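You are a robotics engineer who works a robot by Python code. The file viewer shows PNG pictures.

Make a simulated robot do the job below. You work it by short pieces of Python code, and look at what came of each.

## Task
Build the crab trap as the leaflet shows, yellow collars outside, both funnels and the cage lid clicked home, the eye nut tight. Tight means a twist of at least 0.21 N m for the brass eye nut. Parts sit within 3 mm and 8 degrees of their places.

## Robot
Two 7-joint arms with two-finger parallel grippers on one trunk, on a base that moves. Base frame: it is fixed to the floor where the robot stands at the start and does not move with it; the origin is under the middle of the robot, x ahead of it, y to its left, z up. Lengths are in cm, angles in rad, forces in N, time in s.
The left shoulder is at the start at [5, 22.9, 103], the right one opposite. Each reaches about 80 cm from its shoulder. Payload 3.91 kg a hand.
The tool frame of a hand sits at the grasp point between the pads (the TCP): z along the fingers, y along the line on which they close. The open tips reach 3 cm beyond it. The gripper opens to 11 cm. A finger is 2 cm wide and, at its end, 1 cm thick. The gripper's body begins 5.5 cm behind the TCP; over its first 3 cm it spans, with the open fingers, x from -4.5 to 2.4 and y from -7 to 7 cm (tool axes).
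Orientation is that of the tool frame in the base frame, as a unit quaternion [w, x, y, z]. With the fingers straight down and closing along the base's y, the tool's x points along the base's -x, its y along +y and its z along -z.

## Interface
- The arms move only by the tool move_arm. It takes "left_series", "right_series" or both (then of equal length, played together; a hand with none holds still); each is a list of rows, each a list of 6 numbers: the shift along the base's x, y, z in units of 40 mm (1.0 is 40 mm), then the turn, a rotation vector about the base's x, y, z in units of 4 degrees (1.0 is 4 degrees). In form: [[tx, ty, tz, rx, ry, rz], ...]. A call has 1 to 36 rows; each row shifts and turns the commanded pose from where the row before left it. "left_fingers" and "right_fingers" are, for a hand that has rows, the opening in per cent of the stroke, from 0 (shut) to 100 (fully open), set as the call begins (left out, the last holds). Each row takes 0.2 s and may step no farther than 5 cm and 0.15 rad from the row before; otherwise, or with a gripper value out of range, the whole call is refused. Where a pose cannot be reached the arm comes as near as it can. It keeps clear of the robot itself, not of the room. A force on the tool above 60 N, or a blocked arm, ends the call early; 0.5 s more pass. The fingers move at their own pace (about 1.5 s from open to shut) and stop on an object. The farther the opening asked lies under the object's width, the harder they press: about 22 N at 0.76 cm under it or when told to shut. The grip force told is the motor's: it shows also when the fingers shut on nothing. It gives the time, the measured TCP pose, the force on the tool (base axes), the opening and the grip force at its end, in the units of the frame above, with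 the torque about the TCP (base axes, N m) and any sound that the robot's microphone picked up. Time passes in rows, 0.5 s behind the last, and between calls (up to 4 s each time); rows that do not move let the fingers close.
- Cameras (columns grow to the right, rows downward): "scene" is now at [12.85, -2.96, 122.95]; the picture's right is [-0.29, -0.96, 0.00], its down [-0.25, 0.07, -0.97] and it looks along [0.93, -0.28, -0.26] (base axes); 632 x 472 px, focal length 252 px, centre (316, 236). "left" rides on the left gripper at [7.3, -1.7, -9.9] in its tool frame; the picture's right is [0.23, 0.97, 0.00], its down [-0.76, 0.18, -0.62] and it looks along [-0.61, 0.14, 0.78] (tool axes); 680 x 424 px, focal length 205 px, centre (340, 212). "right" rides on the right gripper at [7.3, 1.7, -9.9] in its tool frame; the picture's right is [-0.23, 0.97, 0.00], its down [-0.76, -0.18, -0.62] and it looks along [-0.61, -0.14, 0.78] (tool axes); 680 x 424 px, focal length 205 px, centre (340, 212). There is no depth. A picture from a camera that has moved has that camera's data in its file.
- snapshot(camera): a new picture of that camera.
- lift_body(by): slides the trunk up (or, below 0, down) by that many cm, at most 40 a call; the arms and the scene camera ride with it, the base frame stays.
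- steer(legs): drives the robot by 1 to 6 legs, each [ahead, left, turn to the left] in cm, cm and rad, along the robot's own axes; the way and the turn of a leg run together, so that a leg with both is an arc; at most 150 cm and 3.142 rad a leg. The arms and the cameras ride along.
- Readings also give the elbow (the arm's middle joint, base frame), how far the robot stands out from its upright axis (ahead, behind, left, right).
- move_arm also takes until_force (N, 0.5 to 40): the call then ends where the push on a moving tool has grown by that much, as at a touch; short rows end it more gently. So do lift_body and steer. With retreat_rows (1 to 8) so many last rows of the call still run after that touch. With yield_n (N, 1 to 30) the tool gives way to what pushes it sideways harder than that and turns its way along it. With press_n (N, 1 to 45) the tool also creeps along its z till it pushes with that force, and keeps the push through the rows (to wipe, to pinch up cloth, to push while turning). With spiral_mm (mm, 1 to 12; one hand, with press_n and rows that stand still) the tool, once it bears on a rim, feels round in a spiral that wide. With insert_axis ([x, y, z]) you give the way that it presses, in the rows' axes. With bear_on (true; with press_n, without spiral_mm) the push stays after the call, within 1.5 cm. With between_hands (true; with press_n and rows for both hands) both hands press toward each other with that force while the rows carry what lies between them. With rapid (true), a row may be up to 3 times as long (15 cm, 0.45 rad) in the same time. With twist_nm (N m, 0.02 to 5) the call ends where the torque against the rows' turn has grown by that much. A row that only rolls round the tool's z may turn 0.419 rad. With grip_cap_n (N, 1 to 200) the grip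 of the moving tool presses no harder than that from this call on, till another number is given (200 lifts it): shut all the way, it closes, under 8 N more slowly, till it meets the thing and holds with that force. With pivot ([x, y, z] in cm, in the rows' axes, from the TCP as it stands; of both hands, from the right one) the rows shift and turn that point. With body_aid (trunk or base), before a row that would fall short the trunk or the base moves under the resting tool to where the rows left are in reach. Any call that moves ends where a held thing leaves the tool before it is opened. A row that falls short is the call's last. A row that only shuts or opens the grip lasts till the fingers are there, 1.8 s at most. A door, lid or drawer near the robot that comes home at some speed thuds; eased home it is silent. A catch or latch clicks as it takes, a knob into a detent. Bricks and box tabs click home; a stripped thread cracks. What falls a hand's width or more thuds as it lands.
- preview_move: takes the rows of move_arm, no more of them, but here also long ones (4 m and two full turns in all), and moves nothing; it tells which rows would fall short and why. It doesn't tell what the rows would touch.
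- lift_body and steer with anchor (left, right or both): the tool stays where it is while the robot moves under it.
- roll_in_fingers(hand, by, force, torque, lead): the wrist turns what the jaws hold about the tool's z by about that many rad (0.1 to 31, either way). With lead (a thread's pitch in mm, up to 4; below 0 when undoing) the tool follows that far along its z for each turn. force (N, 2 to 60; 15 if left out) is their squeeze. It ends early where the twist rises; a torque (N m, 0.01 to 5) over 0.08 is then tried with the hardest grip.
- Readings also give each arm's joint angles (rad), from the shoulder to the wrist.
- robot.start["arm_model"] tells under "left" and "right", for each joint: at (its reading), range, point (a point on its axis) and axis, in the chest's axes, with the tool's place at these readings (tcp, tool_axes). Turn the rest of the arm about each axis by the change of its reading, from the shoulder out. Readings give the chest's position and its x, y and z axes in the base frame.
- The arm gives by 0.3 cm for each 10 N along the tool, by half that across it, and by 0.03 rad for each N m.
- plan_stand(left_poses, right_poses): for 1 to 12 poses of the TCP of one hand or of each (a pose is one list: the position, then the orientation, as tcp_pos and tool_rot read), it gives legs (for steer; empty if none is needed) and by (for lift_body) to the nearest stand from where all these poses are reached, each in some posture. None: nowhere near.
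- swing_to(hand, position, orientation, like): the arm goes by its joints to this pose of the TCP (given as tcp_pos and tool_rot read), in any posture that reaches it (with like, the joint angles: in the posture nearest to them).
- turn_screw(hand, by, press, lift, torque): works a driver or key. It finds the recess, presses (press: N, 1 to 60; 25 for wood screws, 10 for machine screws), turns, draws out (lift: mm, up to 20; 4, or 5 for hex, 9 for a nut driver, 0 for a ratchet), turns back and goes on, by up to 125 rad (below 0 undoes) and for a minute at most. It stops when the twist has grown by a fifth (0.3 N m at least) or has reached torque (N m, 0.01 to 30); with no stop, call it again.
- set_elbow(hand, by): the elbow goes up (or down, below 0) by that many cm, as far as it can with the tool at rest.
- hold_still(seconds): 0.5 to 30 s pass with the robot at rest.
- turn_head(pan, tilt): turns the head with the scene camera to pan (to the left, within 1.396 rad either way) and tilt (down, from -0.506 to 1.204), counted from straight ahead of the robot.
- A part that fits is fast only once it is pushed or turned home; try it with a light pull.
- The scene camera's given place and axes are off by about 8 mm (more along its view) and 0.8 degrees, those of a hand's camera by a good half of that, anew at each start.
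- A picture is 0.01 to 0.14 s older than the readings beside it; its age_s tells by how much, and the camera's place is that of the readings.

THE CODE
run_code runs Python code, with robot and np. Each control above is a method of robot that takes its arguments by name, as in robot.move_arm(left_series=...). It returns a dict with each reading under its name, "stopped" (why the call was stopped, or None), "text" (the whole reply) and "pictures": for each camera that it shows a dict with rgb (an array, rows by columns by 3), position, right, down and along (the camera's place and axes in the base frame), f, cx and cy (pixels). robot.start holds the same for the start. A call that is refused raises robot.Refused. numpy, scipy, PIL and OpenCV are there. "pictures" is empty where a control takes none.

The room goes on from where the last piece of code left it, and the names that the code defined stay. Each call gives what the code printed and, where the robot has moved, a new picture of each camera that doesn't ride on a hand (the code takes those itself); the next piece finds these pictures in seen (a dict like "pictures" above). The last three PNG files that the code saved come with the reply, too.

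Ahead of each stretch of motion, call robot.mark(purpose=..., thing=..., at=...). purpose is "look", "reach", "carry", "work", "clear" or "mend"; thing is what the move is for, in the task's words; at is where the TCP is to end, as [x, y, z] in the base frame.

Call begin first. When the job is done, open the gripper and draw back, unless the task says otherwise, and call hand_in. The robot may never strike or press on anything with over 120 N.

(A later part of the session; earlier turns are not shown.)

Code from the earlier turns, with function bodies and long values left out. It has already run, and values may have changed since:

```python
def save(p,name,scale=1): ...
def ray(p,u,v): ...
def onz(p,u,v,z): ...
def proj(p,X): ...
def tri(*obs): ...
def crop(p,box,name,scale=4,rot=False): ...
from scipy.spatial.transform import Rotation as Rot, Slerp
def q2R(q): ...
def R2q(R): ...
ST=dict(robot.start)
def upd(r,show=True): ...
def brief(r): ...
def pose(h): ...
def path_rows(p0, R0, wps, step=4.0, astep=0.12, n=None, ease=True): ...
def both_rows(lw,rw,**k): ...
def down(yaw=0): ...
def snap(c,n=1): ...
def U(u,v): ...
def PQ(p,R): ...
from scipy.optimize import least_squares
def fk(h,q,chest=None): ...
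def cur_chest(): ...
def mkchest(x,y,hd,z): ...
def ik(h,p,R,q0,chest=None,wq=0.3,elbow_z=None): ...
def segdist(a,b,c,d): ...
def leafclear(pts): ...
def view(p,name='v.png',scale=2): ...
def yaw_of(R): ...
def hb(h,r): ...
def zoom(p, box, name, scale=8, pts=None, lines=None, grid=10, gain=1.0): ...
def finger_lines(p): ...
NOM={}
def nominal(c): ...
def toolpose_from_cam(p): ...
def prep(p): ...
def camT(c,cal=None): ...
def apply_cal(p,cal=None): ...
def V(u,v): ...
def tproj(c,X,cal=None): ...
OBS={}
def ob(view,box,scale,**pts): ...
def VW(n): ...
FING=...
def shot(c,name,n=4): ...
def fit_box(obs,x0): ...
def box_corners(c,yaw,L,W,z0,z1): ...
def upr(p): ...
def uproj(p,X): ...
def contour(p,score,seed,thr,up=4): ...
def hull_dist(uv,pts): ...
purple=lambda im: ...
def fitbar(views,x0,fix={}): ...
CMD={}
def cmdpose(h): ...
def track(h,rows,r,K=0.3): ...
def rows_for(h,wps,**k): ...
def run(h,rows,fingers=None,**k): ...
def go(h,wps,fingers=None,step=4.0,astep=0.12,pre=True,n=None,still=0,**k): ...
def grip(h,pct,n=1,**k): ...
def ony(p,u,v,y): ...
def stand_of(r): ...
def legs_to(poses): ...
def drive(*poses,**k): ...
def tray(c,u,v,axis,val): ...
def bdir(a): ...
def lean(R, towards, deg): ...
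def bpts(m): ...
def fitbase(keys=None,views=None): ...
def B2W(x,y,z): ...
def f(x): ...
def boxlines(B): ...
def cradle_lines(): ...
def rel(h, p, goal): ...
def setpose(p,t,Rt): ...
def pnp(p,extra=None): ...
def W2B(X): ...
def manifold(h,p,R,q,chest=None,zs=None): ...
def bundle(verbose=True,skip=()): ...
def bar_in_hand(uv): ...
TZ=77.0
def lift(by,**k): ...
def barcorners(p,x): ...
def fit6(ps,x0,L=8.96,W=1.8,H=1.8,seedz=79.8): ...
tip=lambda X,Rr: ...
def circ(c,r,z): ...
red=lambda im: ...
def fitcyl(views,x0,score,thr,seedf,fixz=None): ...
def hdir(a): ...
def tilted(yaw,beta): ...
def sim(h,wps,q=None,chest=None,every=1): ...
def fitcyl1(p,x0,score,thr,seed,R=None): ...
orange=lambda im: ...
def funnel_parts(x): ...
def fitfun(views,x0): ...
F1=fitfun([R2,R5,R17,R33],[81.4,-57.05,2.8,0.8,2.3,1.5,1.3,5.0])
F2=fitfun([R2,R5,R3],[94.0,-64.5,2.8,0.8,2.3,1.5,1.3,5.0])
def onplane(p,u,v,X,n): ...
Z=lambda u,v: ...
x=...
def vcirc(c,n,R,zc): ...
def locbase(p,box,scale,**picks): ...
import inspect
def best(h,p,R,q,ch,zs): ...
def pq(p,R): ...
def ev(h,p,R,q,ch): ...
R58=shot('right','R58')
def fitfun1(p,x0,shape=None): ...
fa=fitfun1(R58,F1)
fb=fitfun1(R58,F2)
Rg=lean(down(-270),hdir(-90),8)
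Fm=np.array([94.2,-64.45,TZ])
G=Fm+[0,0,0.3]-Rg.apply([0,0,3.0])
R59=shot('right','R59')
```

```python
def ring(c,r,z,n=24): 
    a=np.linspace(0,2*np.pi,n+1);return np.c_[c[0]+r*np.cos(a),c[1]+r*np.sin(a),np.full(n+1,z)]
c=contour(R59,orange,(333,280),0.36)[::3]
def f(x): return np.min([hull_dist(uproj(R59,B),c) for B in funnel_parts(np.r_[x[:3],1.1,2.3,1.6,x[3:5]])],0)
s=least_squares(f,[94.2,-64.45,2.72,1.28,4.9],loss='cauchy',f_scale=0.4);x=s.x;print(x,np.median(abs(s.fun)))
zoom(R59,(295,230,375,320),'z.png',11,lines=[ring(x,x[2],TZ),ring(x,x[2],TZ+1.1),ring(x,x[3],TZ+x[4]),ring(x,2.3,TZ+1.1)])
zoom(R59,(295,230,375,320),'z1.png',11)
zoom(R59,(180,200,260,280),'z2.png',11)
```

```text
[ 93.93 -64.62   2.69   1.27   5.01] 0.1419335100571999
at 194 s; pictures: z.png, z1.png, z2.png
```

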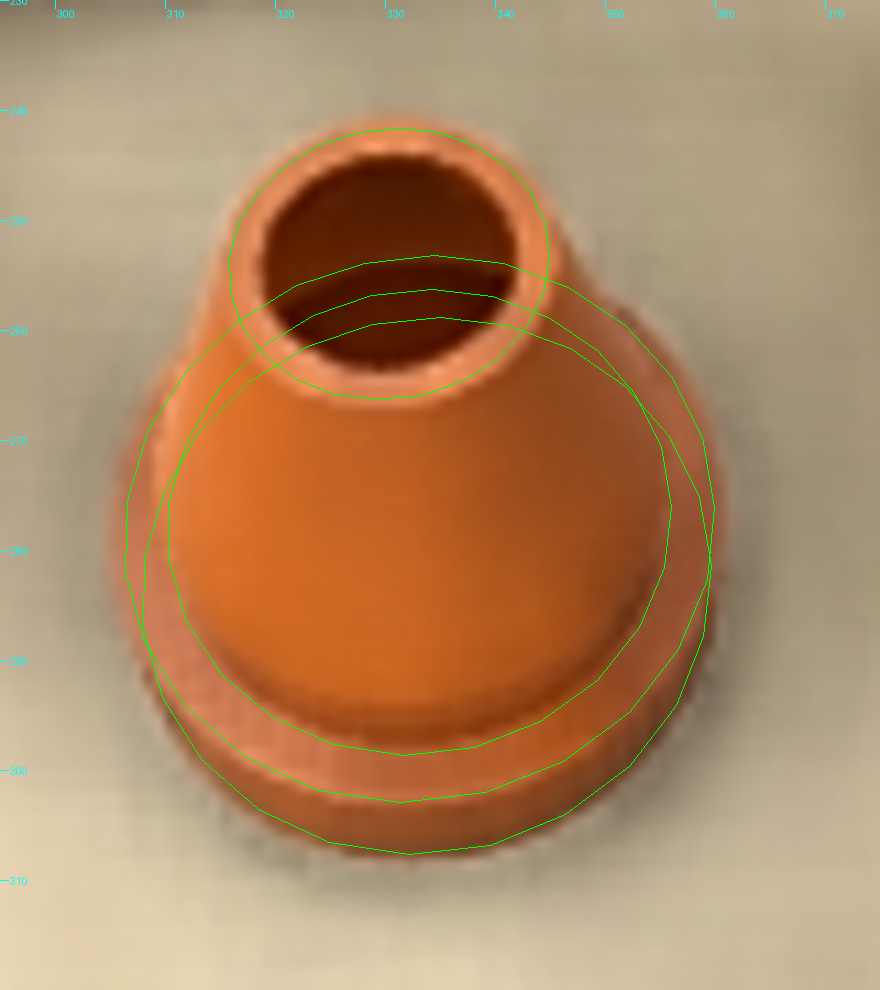

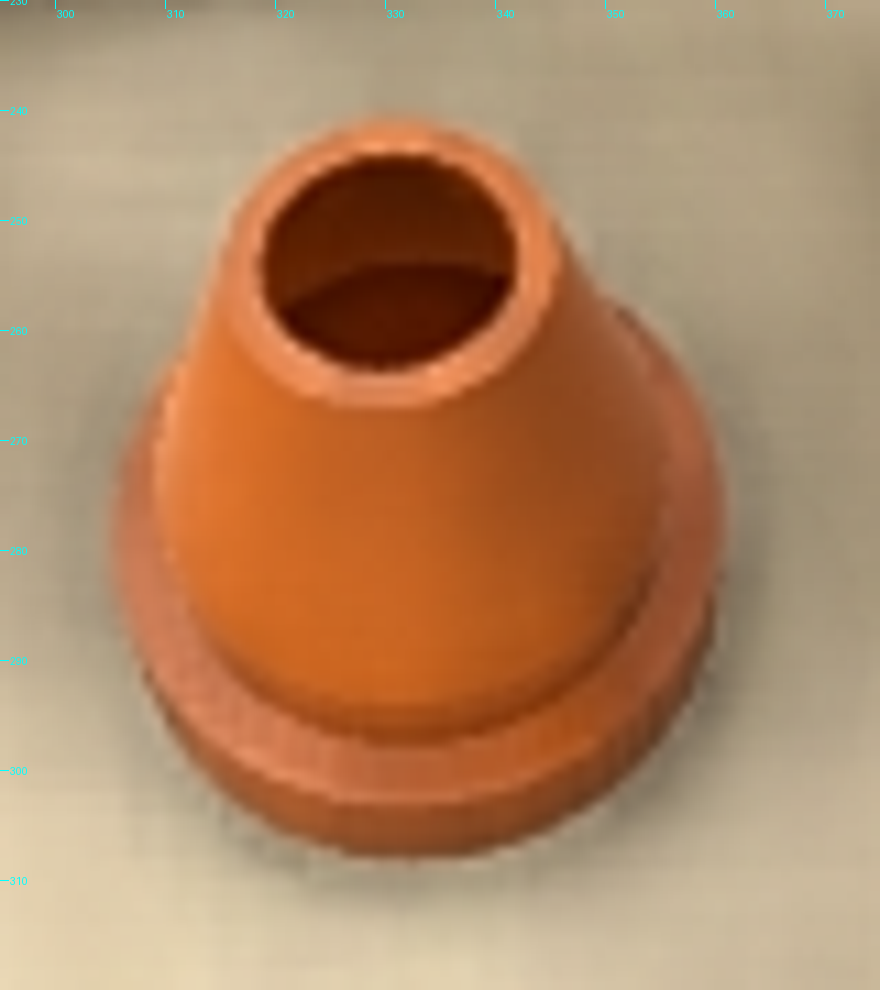

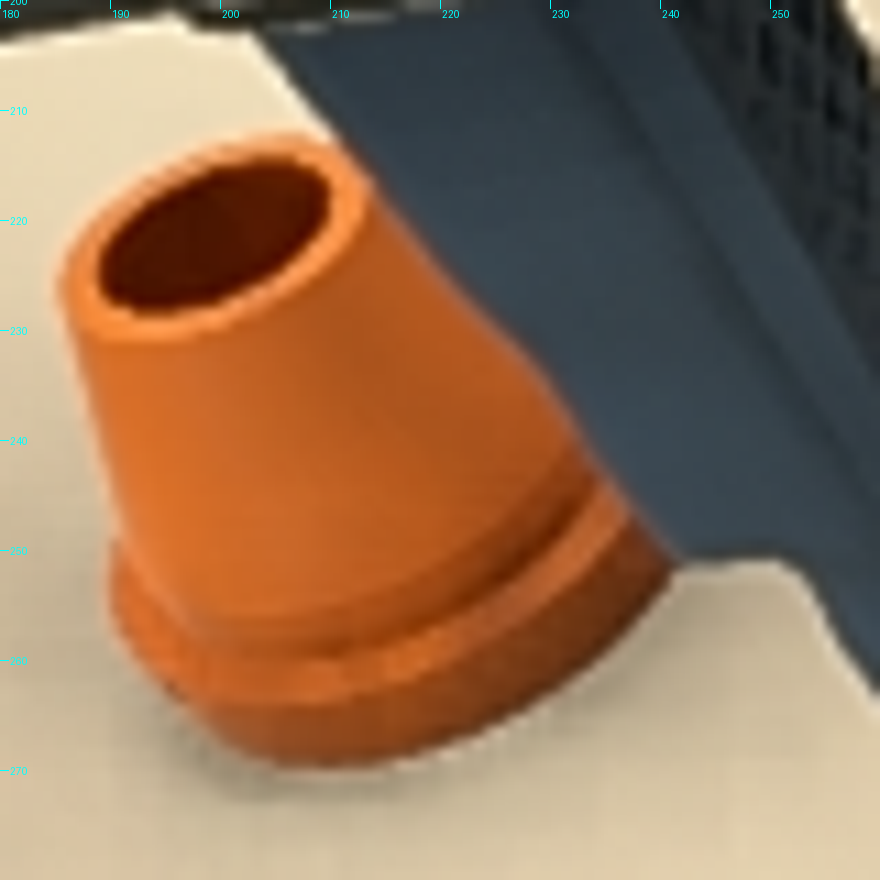

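```python
Fm=np.array([93.92,-64.62,TZ])
G=Fm+[0,0,0.3]-Rg.apply([0,0,3.0])
robot.mark(purpose="reach",thing="orange funnel",at=list(G))
g=rel('right',R59,G)
r=go('right',[(g-Rg.apply([0,0,3]),Rg),(g,Rg)],fingers=62,step=1.5,until_force=6)
R60=shot('right','R60'); view(R60,'r60.png')
```

```text
t 197.8 stop:None right [ 93.97 -64.96  80.39] yaw 90.1 z-axis [0.001, 0.142, -0.99] F [-0.8, 0.2, -0.1] M [0.01, 0.03, -0.01] gap 6.83 gf 0.1
   q [0.723, 1.466, -1.719, 0.78, -0.613, 0.906, 1.267] elbow [70.83, -61.75, 117.21] chest [26.98, -29.82, 121.32] leaf clear 25.4
   >> right joints allow a turn about the tool's z of: [1.745, -4.189]
   >> stops so far: 2
at 198 s; pictures: scene, r60.png
```

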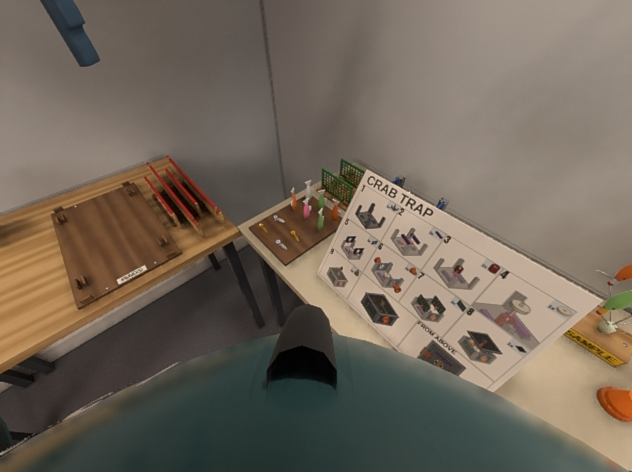

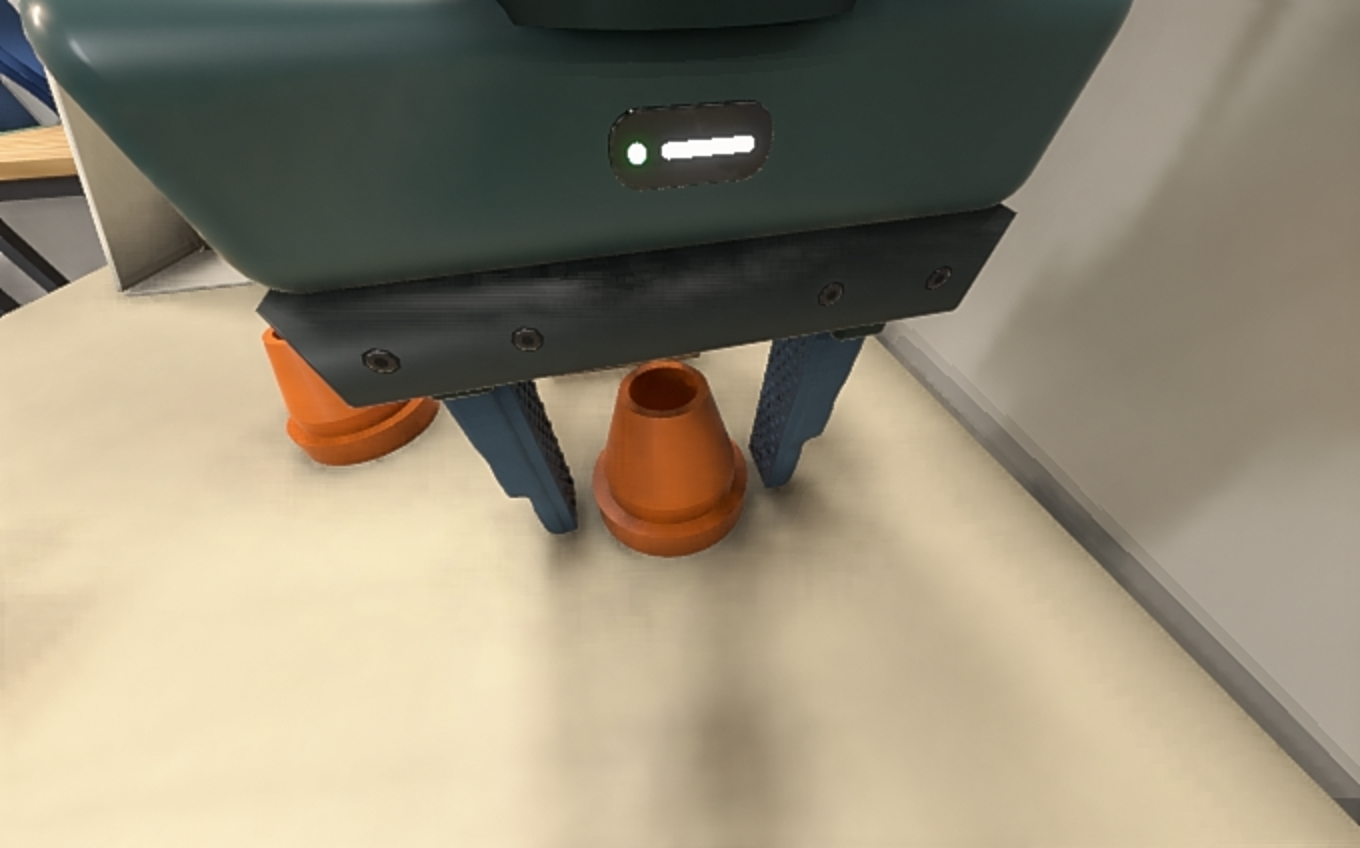

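```python
robot.mark(purpose="reach",thing="orange funnel",at=list(G))
r=run('right',[[0,0,-0.1/4,0,0,0]],None) if False else None
r=grip('right',0)
R61=shot('right','R61')
robot.mark(purpose="carry",thing="orange funnel",at=[91,-68,102])
p0=cmdpose('right')[0]
r=go('right',[(p0+[0,-0.4,4],None),([91,-68,102],None)],step=3.5)
R62=shot('right','R62'); view(R62,'r62.png')
```

```text
t 198.9 stop:None right [ 93.96 -64.98  80.41] yaw 90.1 z-axis [0.001, 0.142, -0.99] F [0.4, -0.6, -0.3] M [-0.03, 0.03, 0.02] gap 5.47 gf 22.3
   q [0.723, 1.466, -1.719, 0.78, -0.613, 0.906, 1.269] elbow [70.83, -61.75, 117.21] chest [26.97, -29.82, 121.32] leaf clear 25.4
   >> right joints allow a turn about the tool's z of: [1.745, -4.189]
   >> stops so far: 2
t 201.1 stop:None right [ 91.04 -68.06 102.02] yaw 90.1 z-axis [0.001, 0.142, -0.99] F [0.5, -0.7, -0.4] M [-0.03, -0.01, 0.01] gap 5.47 gf 22.3
   q [0.935, 1.969, -1.361, 1.203, -1.056, 1.309, 1.529] elbow [61.98, -68.96, 127.98] chest [27.01, -29.85, 121.52] leaf clear 32.5
   >> right joints allow a turn about the tool's z of: [1.571, -4.538]
   >> stops so far: 2
at 201 s; pictures: scene, r62.png
```

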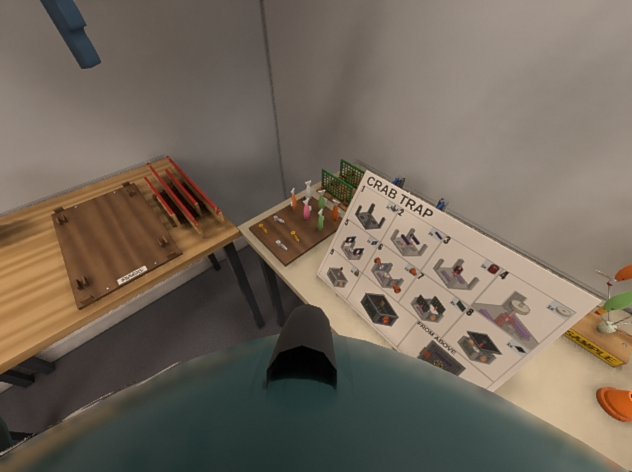

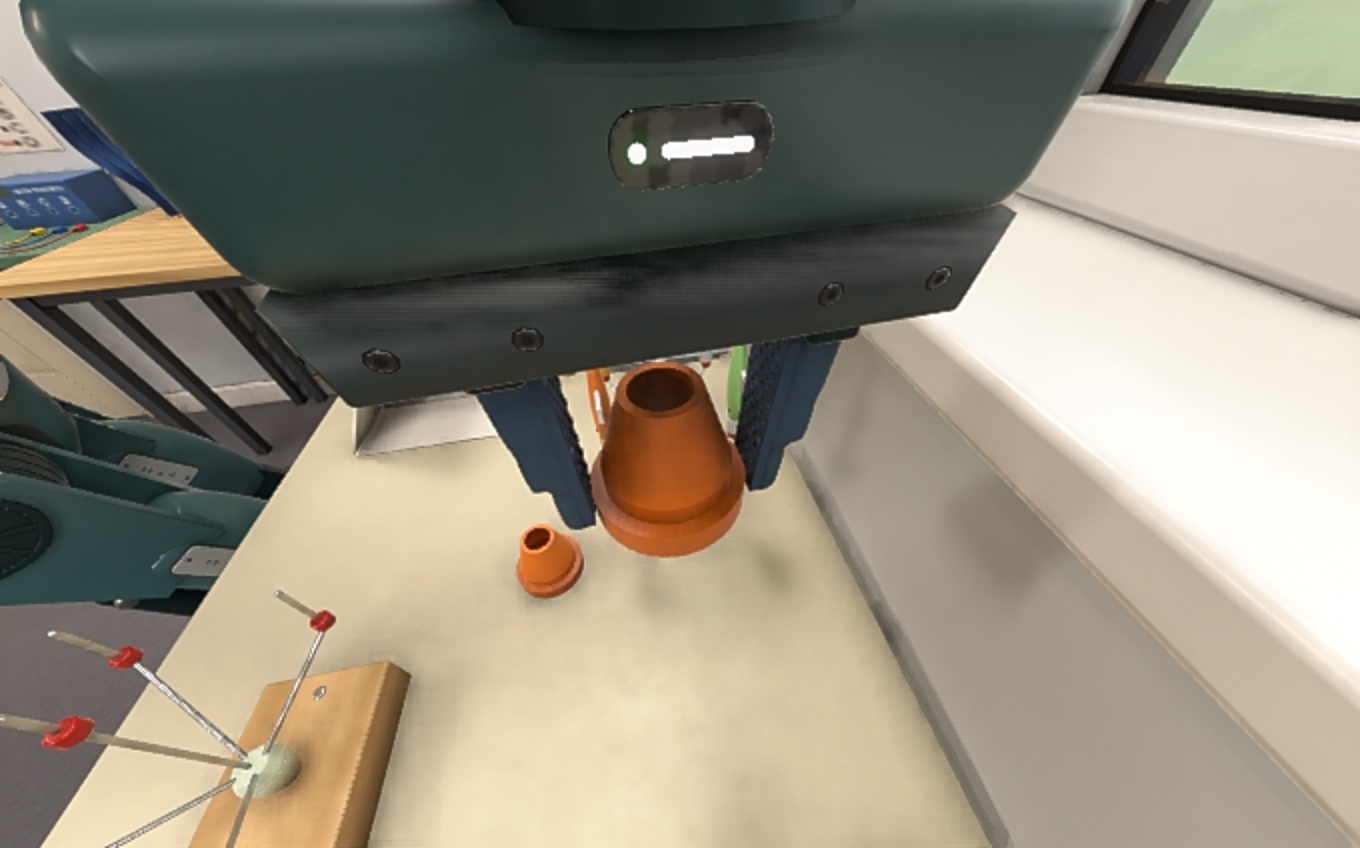

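```python
c=contour(R61,orange,(335,245),0.36)[::3]
def f(x): return np.min([hull_dist(uproj(R61,B),c) for B in funnel_parts(np.r_[x[:3],1.15,2.3,1.6,x[3:5]])],0)
s=least_squares(f,[93.92,-64.6,2.72,1.28,5],loss='cauchy',f_scale=0.4);x=s.x;print(x,np.median(abs(s.fun)))
m_t=R61['R'].inv().apply(np.r_[x[:2],TZ]-R61['tcp']);a_t=R61['R'].inv().apply([0,0,1]);print(m_t,a_t)
def rob():
    X,Y,H=ST['robot x, y, heading'];return np.array([X,Y,0.]),Rot.from_euler('z',H)
O,RH=rob()
qR=np.array(ST['right_joint angles']);qL=np.array(ST['left_joint angles'])
def Rfor(Rnom,a_t,adir):  # smallest turn of Rnom that puts the held axis along adir
    v=Rnom.apply(a_t);ax=np.cross(v,adir);n=np.linalg.norm(ax)
    return Rnom if n<1e-9 else Rot.from_rotvec(ax/n*np.arctan2(n,v@adir))*Rnom
for M_rel in ([40,0,113],[44,-4,113]):
  M=O+RH.apply(M_rel);adir=RH.apply([0,-1,0])
  for yw in (-180,):
    RRh=Rfor(RH*Rot.from_euler('x',90,degrees=True)*down(yw),a_t,adir)
    pR=M-RRh.apply(m_t)
    p0,R0_=pose('right')
    mid=([78,-50,114],RH*Rot.from_euler('x',35,degrees=True)*down(-250))
    rows=path_rows(p0,R0_,[mid,(pR,RRh)]);print(len(rows))
    pp,RR_=p0.copy(),R0_;w=[]
    for i,rw in enumerate(rows):
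        pp=pp+4*np.array(rw[:3]);RR_=Rot.from_rotvec(np.radians(4*np.array(rw[3:])))*RR_
        if i%4==3 or i==len(rows)-1:w.append((pp.round(1),RR_))
    sim('right',w)
    print(robot.preview_move(right_series=[list(map(float,x)) for x in rows])['text'][:300])
  RLh=RH*down(90)
  sim('left',[(M+RH.apply([0,6,10]),RLh),(M+[0,0,1.8],RLh)])
```

```text
[ 93.82 -64.63   2.69   1.24   5.08] 0.2254141128123024
[0.07 0.03 3.34] [-0.14 -0.   -0.99]
25
  sim [ 86.8 -62.2 105.9] err 0.00 0.0 [ 1.02  2.07 -1.31  1.42 -0.98  1.45  1.31] elbow [ 59.04 -69.99 128.93] wrist [ 88.61 -67.59 124.03] clear 33.0
  sim [ 81.8 -55.2 110.5] err 0.00 0.0 [ 1.1   2.1  -1.21  1.61 -0.87  1.64  1.11] elbow [ 57.88 -70.57 128.55] wrist [ 86.84 -62.56 127.27] clear 31.1
  sim [ 76.4 -46.3 113.9] err 0.00 0.0 [ 1.2   2.05 -1.15  1.83 -0.7   1.69  1.01] elbow [ 58.7  -70.59 126.94] wrist [ 84.48 -55.21 128.61] clear 26.3
  sim [ 70.3 -32.3 113.6] err 0.00 0.0 [ 1.27  1.9  -1.26  2.11 -0.5   1.28  0.85] elbow [ 62.6  -68.99 124.53] wrist [ 80.28 -44.67 124.01] clear 17.7
  sim [ 64.1 -18.4 113.3] err 0.00 0.0 [ 1.2   1.5  -1.29  2.18 -0.39  0.87  0.52] elbow [ 71.46 -61.29 120.56] wrist [ 76.59 -31.73 118.53] clear 13.4
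  sim [ 58.2  -4.9 113.1] err 0.00 0.0 [ 1.07  0.93 -1.21  1.94 -0.39  0.75  0.15] elbow [ 76.24 -46.47 112.49] wrist [ 73.18 -16.58 113.56] clear 9.0
  sim [ 57.5  -3.3 113. ] err 0.00 0.0 [ 1.06  0.86 -1.2   1.89 -0.39  0.76  0.1 ] elbow [ 76.14 -44.48 111.51] wrist [ 72.75 -14.64 112.96] clear 8.1
every row is in reach
  sim [ 50.62   2.97 123.  ] err 0.01 0.0 [ 2.62  0.26 -2.25  1.68 -0.57  1.34 -0.65] elbow [ 21.15   5.87 147.2 ] wrist [ 50.62   2.97 142.  ] clear 41.8
  sim [ 54.88  -1.26 114.8 ] err 0.00 0.0 [ 2.49  0.08 -2.25  1.7  -0.6   1.12 -0.53] elbow [ 27.73   4.52 145.34] wrist [ 54.88  -1.26 133.8 ] clear 32.7
25
  sim [ 86.8 -62.2 105.9] err 0.00 0.0 [ 1.02  2.07 -1.31  1.42 -0.98  1.45  1.31] elbow [ 59.04 -69.99 128.93] wrist [ 88.61 -67.59 124.03] clear 33.0
  sim [ 81.8 -55.2 110.5] err 0.00 0.0 [ 1.1   2.1  -1.21  1.61 -0.87  1.64  1.11] elbow [ 57.88 -70.57 128.55] wrist [ 86.84 -62.56 127.27] clear 31.1
  sim [ 76.8 -46.3 113.9] err 0.00 0.0 [ 1.2   2.04 -1.14  1.81 -0.7   1.69  1.01] elbow [ 59.03 -70.47 126.86] wrist [ 84.88 -55.21 128.61] clear 26.5
  sim [ 72.4 -32.3 113.6] err 0.00 0.0 [ 1.26  1.86 -1.24  2.02 -0.51  1.32  0.84] elbow [ 63.77 -68.29 124.29] wrist [ 82.38 -44.67 124.01] clear 18.2
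  sim [ 68.  -18.3 113.3] err 0.00 0.0 [ 1.18  1.47 -1.26  2.03 -0.37  0.98  0.49] elbow [ 72.06 -60.45 120.14] wrist [ 80.49 -31.63 118.53] clear 13.4
  sim [ 63.7  -4.9 113.1] err 0.00 0.0 [ 1.08  0.94 -1.18  1.77 -0.34  0.92  0.11] elbow [ 76.34 -46.55 112.83] wrist [ 78.68 -16.58 113.56] clear 9.6
  sim [ 63.2  -3.3 113. ] err 0.00 0.0 [ 1.07  0.87 -1.17  1.71 -0.34  0.94  0.06] elbow [ 76.28 -44.61 111.99] wrist [ 78.45 -14.64 112.96] clear 8.7
every row is in reach
  sim [ 56.28   2.99 123.  ] err 0.00 0.0 [ 2.49  0.13 -2.2   1.44 -0.6   1.4  -0.66] elbow [ 26.51   5.52 145.36] wrist [ 56.28   2.99 142.  ] clear 38.6
  sim [ 60.54  -1.23 114.8 ] err 0.00 0.0 [ 2.36 -0.04 -2.22  1.43 -0.62  1.22 -0.56] elbow [ 32.24   3.95 142.54] wrist [ 60.54  -1.23 133.8 ] clear 29.2
at 201 s; pictures: scene
```

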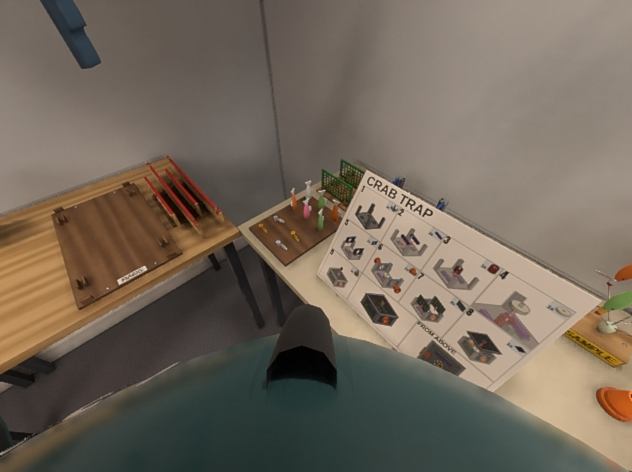

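```python
M=O+RH.apply([40,-3,118]);adir=RH.apply([0,-1,0])
RRh=Rfor(RH*Rot.from_euler('x',90,degrees=True)*down(-180),a_t,adir);pR=M-RRh.apply(m_t)
RLh=RH*down(90)
mid=([78,-52,116],RH*Rot.from_euler('x',35,degrees=True)*down(-250))
CMD.pop('left',None)
pLpre=M-adir*3.0+[0,0,8.5]
lr,rr=both_rows([(pLpre,RLh)],[mid,(pR,RRh)])
fl=lambda rows:[list(map(float,x)) for x in rows]
def run2(lr,rr,lf=None,rf=None,pre=True,**k):
    a=dict(left_series=fl(lr),right_series=fl(rr))
    if pre:
        t=robot.preview_move(**a)['text']
        if t.count('every row is in reach')<1 or 'short' in t: print('PREVIEW',t);return None
    for h in('left','right'):
        if h not in CMD: CMD[h]=pose(h)
    if lf is not None:a['left_fingers']=lf
    if rf is not None:a['right_fingers']=rf
    r=robot.move_arm(**a,**k);upd(r,False);track('left',lr,r);track('right',rr,r);hb('left',r);hb('right',r);return r
print(robot.preview_move(left_series=fl(lr),right_series=fl(rr))['text'])
robot.mark(purpose="carry",thing="orange funnel",at=[float(v) for v in pR])
r=run2(lr,rr,lf=75)
if r:
    R63=shot('right','R63');L63=shot('left','L63');view(R63,'r63.png');view(L63,'l63.png')
```

```text
every row is in reach
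t 206.6 stop:None left [ 54.89  -1.06 126.72] yaw 135.2 z-axis [-0.003, -0.001, -1.0] F [0.5, -0.1, 0.2] M [0.01, 0.03, 0.0] gap 8.34 gf 0.1
   q [2.56, 0.126, -2.105, 1.454, -0.552, 1.48, -0.579] elbow [25.49, 3.9, 146.61] chest [26.99, -29.91, 121.41] leaf clear 42.3
   >> left joints allow a turn about the tool's z of: [2.793, -3.84]
   >> right joints allow a turn about the tool's z of: [3.665, -3.84]
   >> stops so far: 2
t 206.6 stop:None right [ 59.61  -5.25 117.85] yaw 26.7 z-axis [-0.803, 0.595, 0.001] F [0.2, 0.7, 0.2] M [-0.01, 0.01, 0.01] gap 5.47 gf 21.3
   q [1.173, 0.949, -1.187, 1.92, -0.318, 0.806, 0.175] elbow [76.91, -46.39, 114.49] chest [26.99, -29.91, 121.41] leaf clear 11.8
   >> left joints allow a turn about the tool's z of: [2.793, -3.84]
   >> right joints allow a turn about the tool's z of: [3.665, -3.84]
   >> stops so far: 2
at 207 s; pictures: scene, r63.png, l63.png
```

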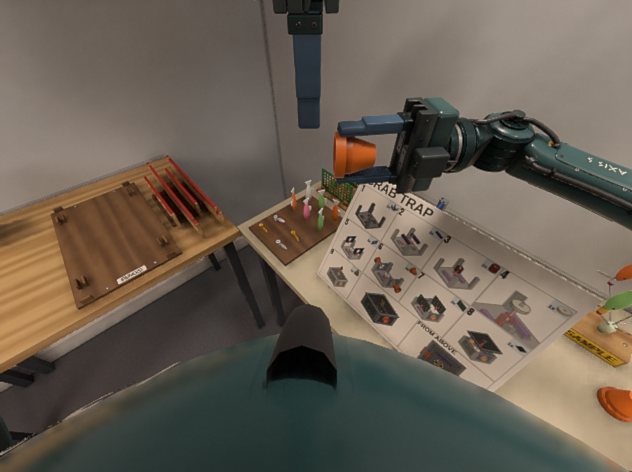

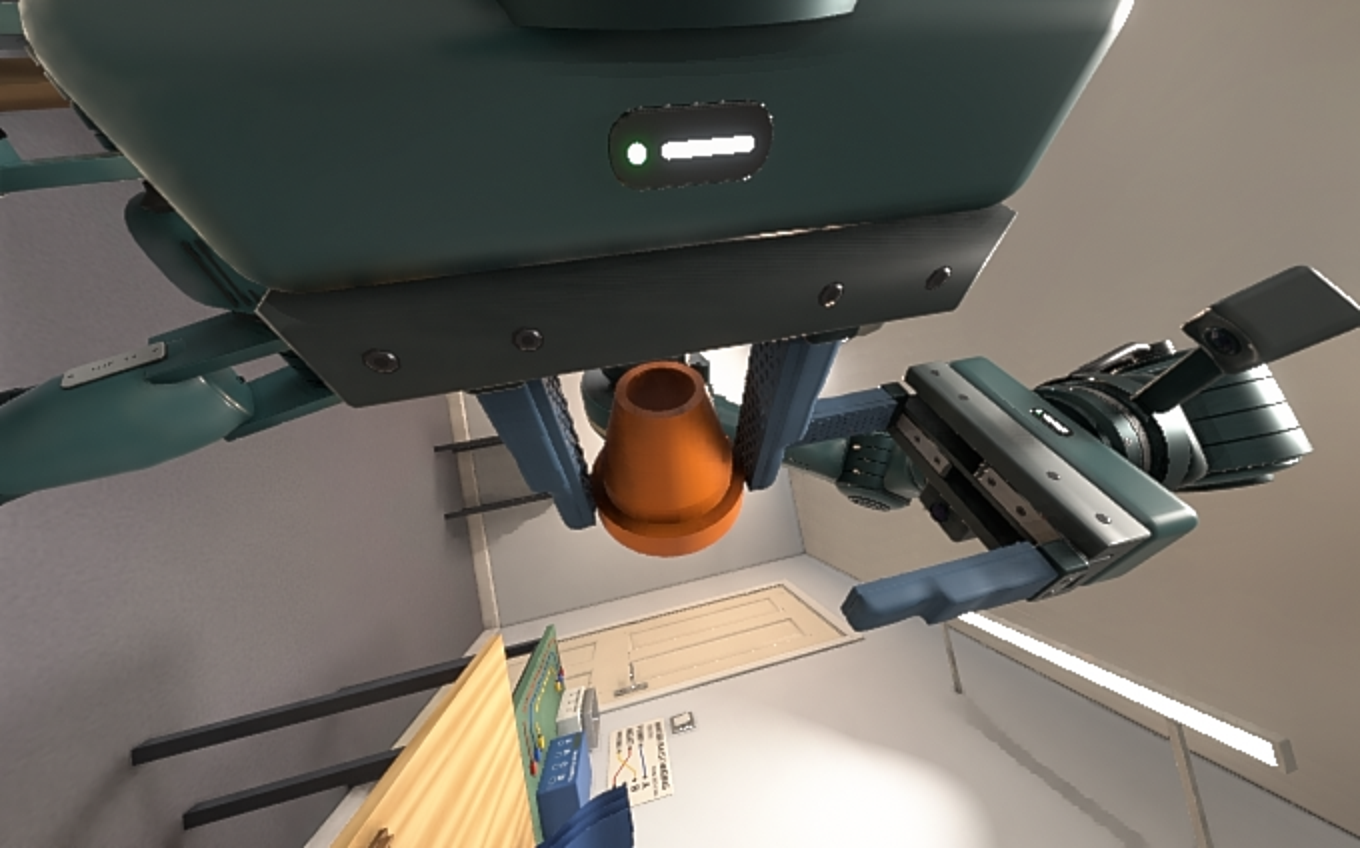

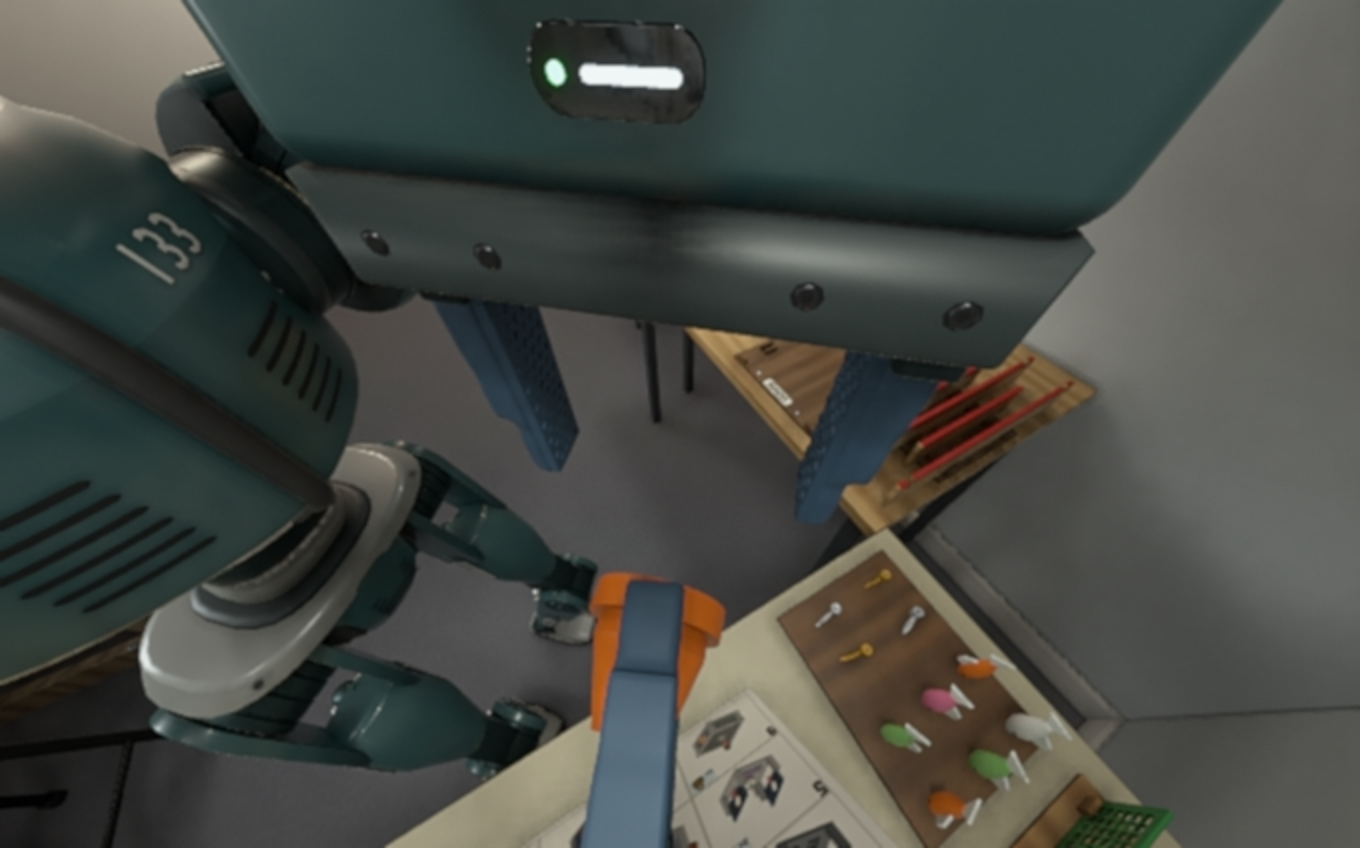

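```python
print(FING,NOM)
def fun_lines(m,a,n=24):
    a=np.array(a)/np.linalg.norm(a);u=np.cross(a,[0.3,0.5,0.8]);u/=np.linalg.norm(u);v=np.cross(a,u);t=np.linspace(0,2*np.pi,n+1)[:,None]
    return [m+a*h+r*(np.cos(t)*u+np.sin(t)*v) for r,h in[(2.78,0),(2.78,1.15),(2.3,1.15),(2.3,1.7),(1.3,5.0)]]
def fing_boxes(t,R,gap):
    o=[]
    for s in(1,-1):
        y0,y1=s*gap/2,s*(gap/2+1)
        o.append([t+R.apply(p) for p in[(1,y0,3),(-1,y0,3),(-1,y1,3),(1,y1,3),(1,y0,3),(1,y0,-4),(-1,y0,-4),(-1,y0,3)]])
    return o
Mw=R63['tcp']+R63['R'].apply(m_t);aw=R63['R'].apply(a_t)
LN=fun_lines(Mw,aw)+fing_boxes(L63['tcp'],L63['R'],8.34)+fing_boxes(R63['tcp'],R63['R'],5.55)
zoom(L63,(230,170,450,390),'z.png',5,lines=LN,gain=1.3)
zoom(R63,(260,160,560,340),'z2.png',4.5,lines=LN,gain=1.3)
S63=shot('scene','S63')
zoom(S63,(270,0,470,210),'z3.png',5,lines=LN,gain=1.3)
```

```text
{'right': [(10.98, 1, 1, 258, 270), (10.98, 1, -1, 258, 246), (10.98, -1, 1, 408.5, 237.5), (10.98, -1, -1, 399.3, 218.5), (4.94, 1, 1, 301.7, 261.3), (4.94, 1, -1, 299.3, 238), (4.94, -1, 1, 371.2, 246.2), (4.94, -1, -1, 363.7, 225), (3.95, 1, 1, 309.0, 260.0), (3.95, -1, 1, 364.66666666666663, 247.83333333333331), (3.95, -1, -1, 357.33333333333337, 227.0), (2.83, -1, 1, 357.8, 249.4), (1.76, 1, 1, 323.7, 256.7)], 'left': []} {'left': (array([ 7.31, -1.7 , -9.85]), array([[ 0.23, -0.76, -0.61],
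       [ 0.97,  0.18,  0.14],
       [-0.  , -0.62,  0.78]])), 'right': (array([ 7.31,  1.7 , -9.85]), array([[-0.23, -0.76, -0.61],
       [ 0.97, -0.18, -0.14],
       [ 0.  , -0.62,  0.78]]))}
at 207 s; pictures: z.png, z2.png, z3.png
```

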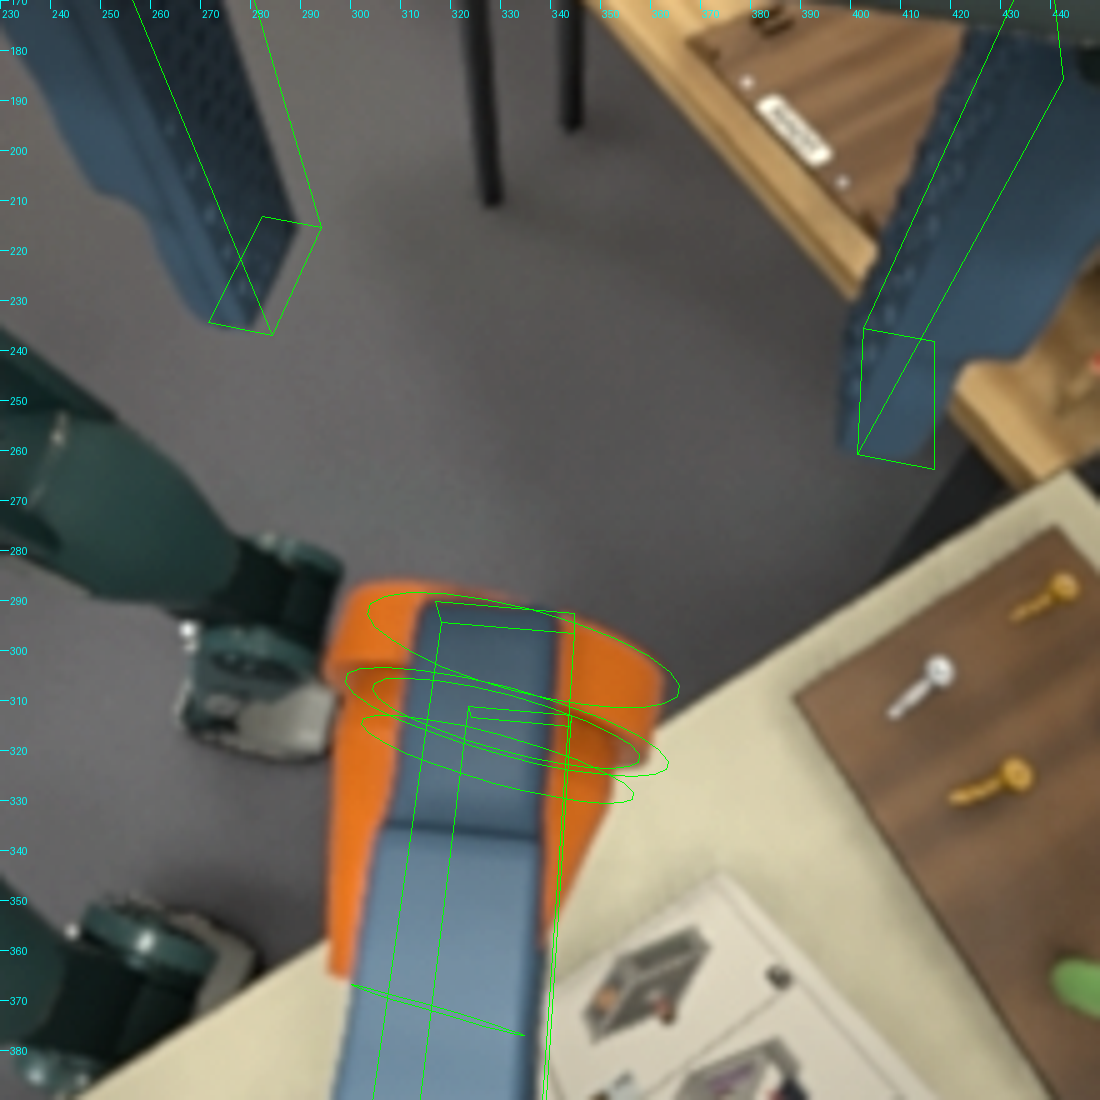

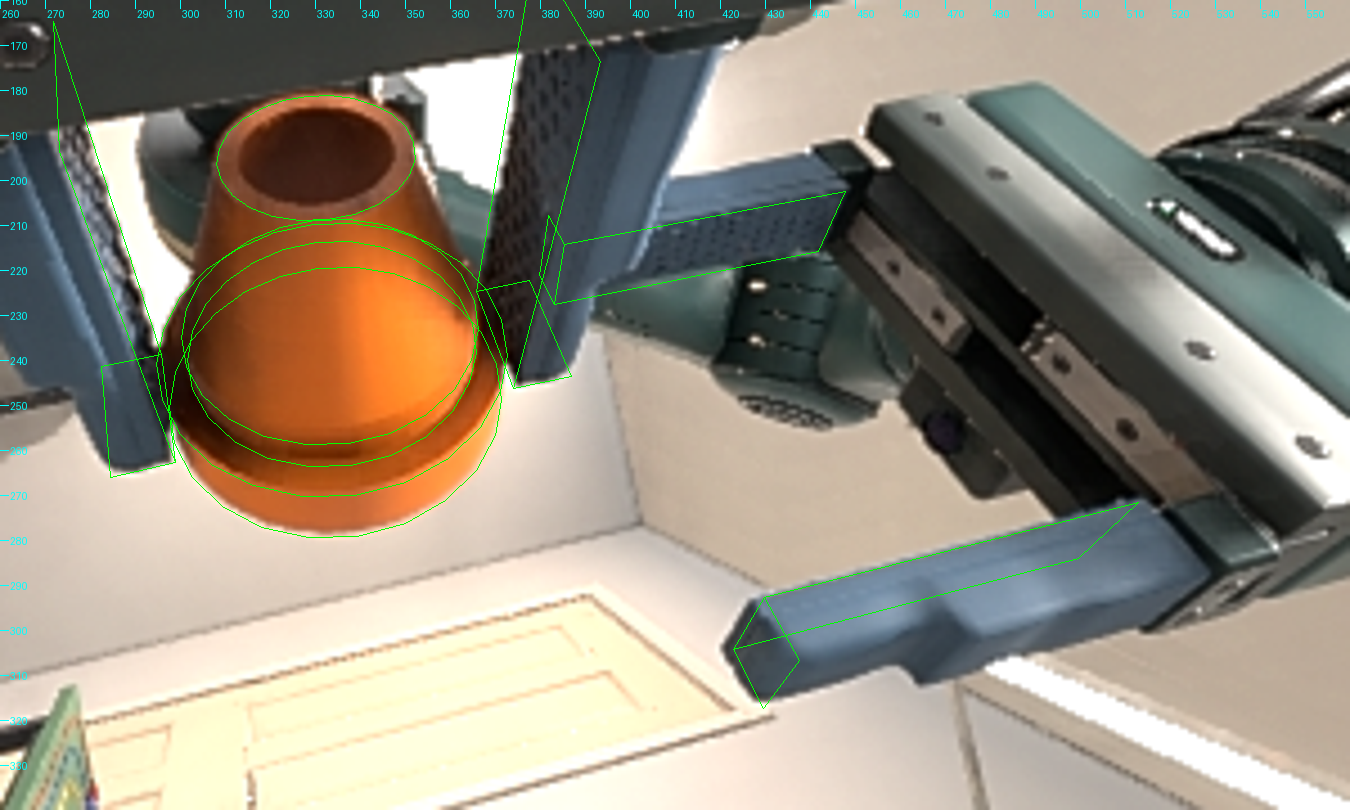

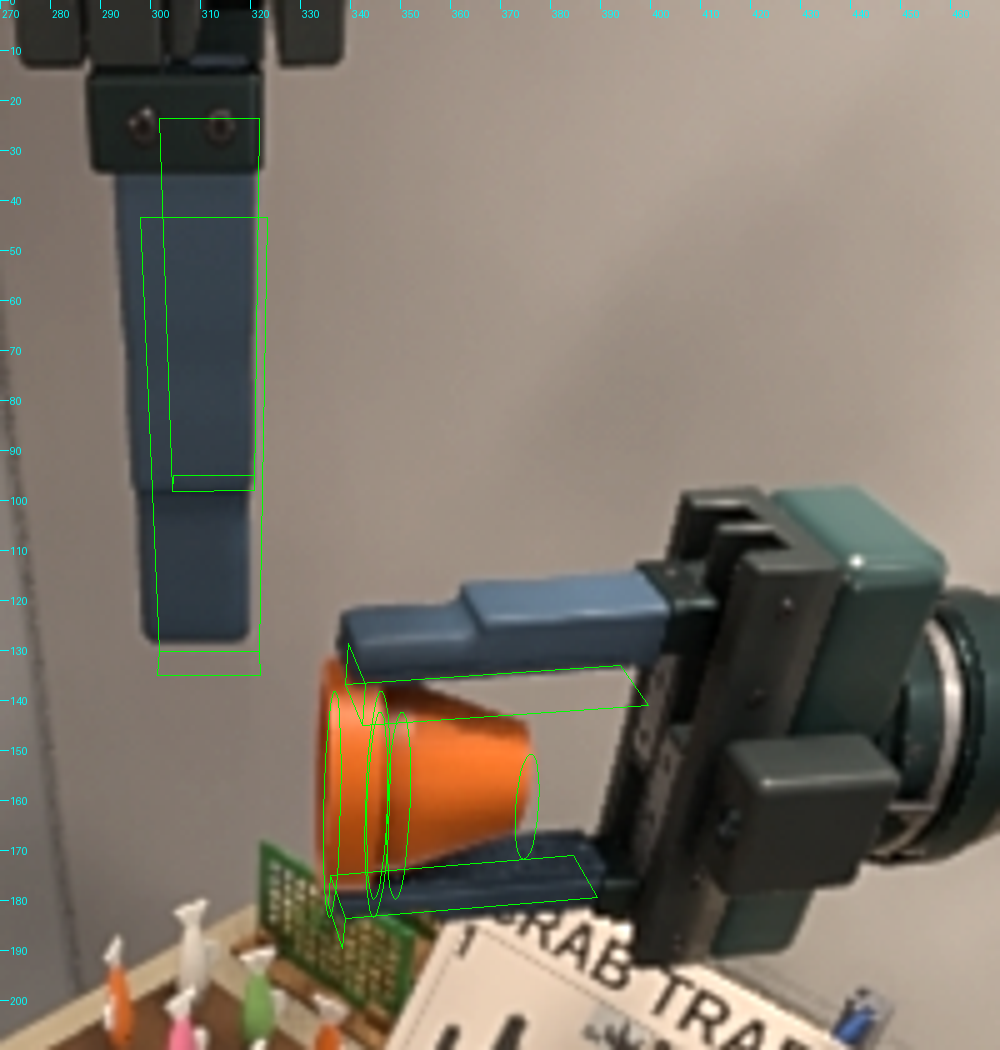

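```python
print([(k,[o[0] if isinstance(o[0],str) else o[0]['name'] for o in v]) for k,v in OBS.items()] if isinstance(OBS,dict) else OBS[:5])
zoom(L63,(150,0,550,200),'z.png',3.4,gain=1.5)
zoom(R63,(120,40,520,220),'z2.png',3.4,gain=1.5)
```

```text
[('f2', ['R2', 'R1', 'R3', 'R5']), ('f1', ['R2', 'R1', 'R3', 'R5', 'R17', 'R33']), ('cg', ['R2', 'R1', 'R3', 'R5', 'R17']), ('cgh', ['R2', 'R1', 'R5', 'R17']), ('b1a', ['R2', 'R1', 'R3']), ('b1b', ['R2', 'R1', 'R3', 'R4']), ('b1c', ['R2', 'R1', 'R3', 'R4']), ('b1d', ['R2', 'R1', 'R3', 'R4']), ('b2a', ['R2', 'R1', 'R3', 'R5', 'R17']), ('b2b', ['R2', 'R1', 'R3', 'R5', 'R17']), ('b2c', ['R2', 'R1', 'R3', 'R5', 'R17']), ('b2d', ['R2', 'R1', 'R3', 'R5', 'R17']), ('scr', ['R2', 'R1', 'R5', 'R33']), ('smp', ['R2', 'R1', 'R3', 'R5']), ('nrb', ['R2', 'R1', 'R3']), ('smps', ['R1', 'R2', 'R10', 'R9', 'R40']), ('smps2', ['R1', 'R2', 'R5']), ('bead', ['R1', 'R2']), ('rodt', ['R11', 'L2', 'R12', 'R16', 'R20', 'R46', 'R50']), ('rodb', ['R11', 'L2', 'R1', 'R12', 'R13', 'R14', 'R16', 'R21', 'R22', 'R24', 'R29', 'R32']), ('cBL1', ['R11', 'L2', 'R12', 'R13', 'R14', 'R16', 'R20', 'R21', 'R22', 'R24', 'R29', 'R32', 'R50']), ('cBR1', ['R11', 'L2', 'R12', 'R13', 'R14', 'R20']), ('cBL2', ['R11', 'L2', 'R12', 'R13', 'R14', 'R16', 'R20', 'R21', 'R22', 'R24', 'R29', 'R32', 'R50']), ('cBR2', ['R11', 'L2', 'R20']), ('cFL1', ['R11', 'R12', 'R13', 'R14', 'R16', 'R20', 'R21', 'R22', 'R24', 'R15', 'R29', 'R32', 'R30', 'R50']), ('cFL2', ['R11', 'R12', 'R13', 'R14', 'R16', 'R20', 'R21', 'R22', 'R24', 'R15', 'R29', 'R32', 'R30', 'R50']), ('cFR1', ['R11', 'L2', 'R24', 'R29', 'R32', 'R50']), ('pBLo', ['R11', 'L2', 'R20', 'R32', 'R37', 'R30']), ('pBRo', ['R11', 'L2', 'R12', 'R32', 'R46']), ('pFLo', ['R11', 'L2', 'R12', 'R13', 'R16', 'R20', 'R32', 'R37', 'R30']),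 ('foot', ['R11', 'L2', 'R12', 'R13', 'R16', 'R20', 'R21', 'R32', 'R37', 'R30', 'R43', 'R46', 'R50']), ('pFLa', ['R12', 'R11', 'R13', 'R14', 'R16', 'R20', 'R21', 'R32', 'R37']), ('pFLb', ['R12', 'R11', 'R13', 'R14', 'R16', 'R20', 'R21', 'R32', 'R37']), ('pBRa', ['R12', 'R11', 'R13', 'R46']), ('pBRb', ['R12', 'R11', 'R16', 'R32', 'R46']), ('pFLc', ['R12', 'R11', 'R13', 'R14', 'R16', 'R20']), ('pBRc', ['R12', 'R11', 'R16']), ('roofh', ['R12', 'R11', 'R10', 'R9', 'L1', 'R17', 'R43']), ('pBLa', ['R11', 'R20', 'R21', 'R22', 'R24', 'R29', 'R32', 'R37']), ('pBLb', ['R11', 'R20', 'R32', 'R37']), ('pBLc', ['R11', 'R20', 'R21', 'R22', 'R24', 'R29', 'R32', 'R37']), ('tray', ['R11', 'R12', 'R13']), ('disc', ['R10', 'R9', 'R1', 'L1', 'R40']), ('roofBR', ['R10', 'R9']), ('roofFR', ['R10', 'R9']), ('fob', ['R9', 'R1']), ('fgb', ['R9', 'R1']), ('fgf', ['R9', 'R1']), ('fof', ['R9', 'R1', 'R2', 'R5']), ('fobt', ['R9', 'R1']), ('fgft', ['R9', 'R1']), ('fobb', ['R9', 'R1', 'R40']), ('fgfb', ['R9', 'R1']), ('fofb', ['R1', 'R2', 'R5']), ('pFRo', ['R16', 'R20', 'R32', 'R46', 'R50']), ('footR', ['R17', 'R40', 'R33']), ('pFRa', ['R20', 'R32', 'R46', 'R50']), ('pFRb', ['R20', 'R32', 'R46', 'R50']), ('bF0', ['R36', 'R30', 'R1', 'R47']), ('g20', ['R36', 'R30', 'R1', 'R47']), ('bN0', ['R36', 'R30', 'R1', 'R47']), ('g10', ['R36', 'R37', 'R1', 'R47']), ('bF1', ['R36', 'R1', 'R47']), ('g21', ['R36', 'R1']), ('bN1', ['R36', 'R1', 'R47']), ('g11', ['R36', 'R1', 'R47']), ('rk0', ['R36', 'R37', 'R1', 'R47']), ('rk1', ['R36', 'R37', 'R47']), ('roofFL', ['R43', 'R46']), ('roofBL', ['R46'])]
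at 207 s; pictures: z.png, z2.png
```

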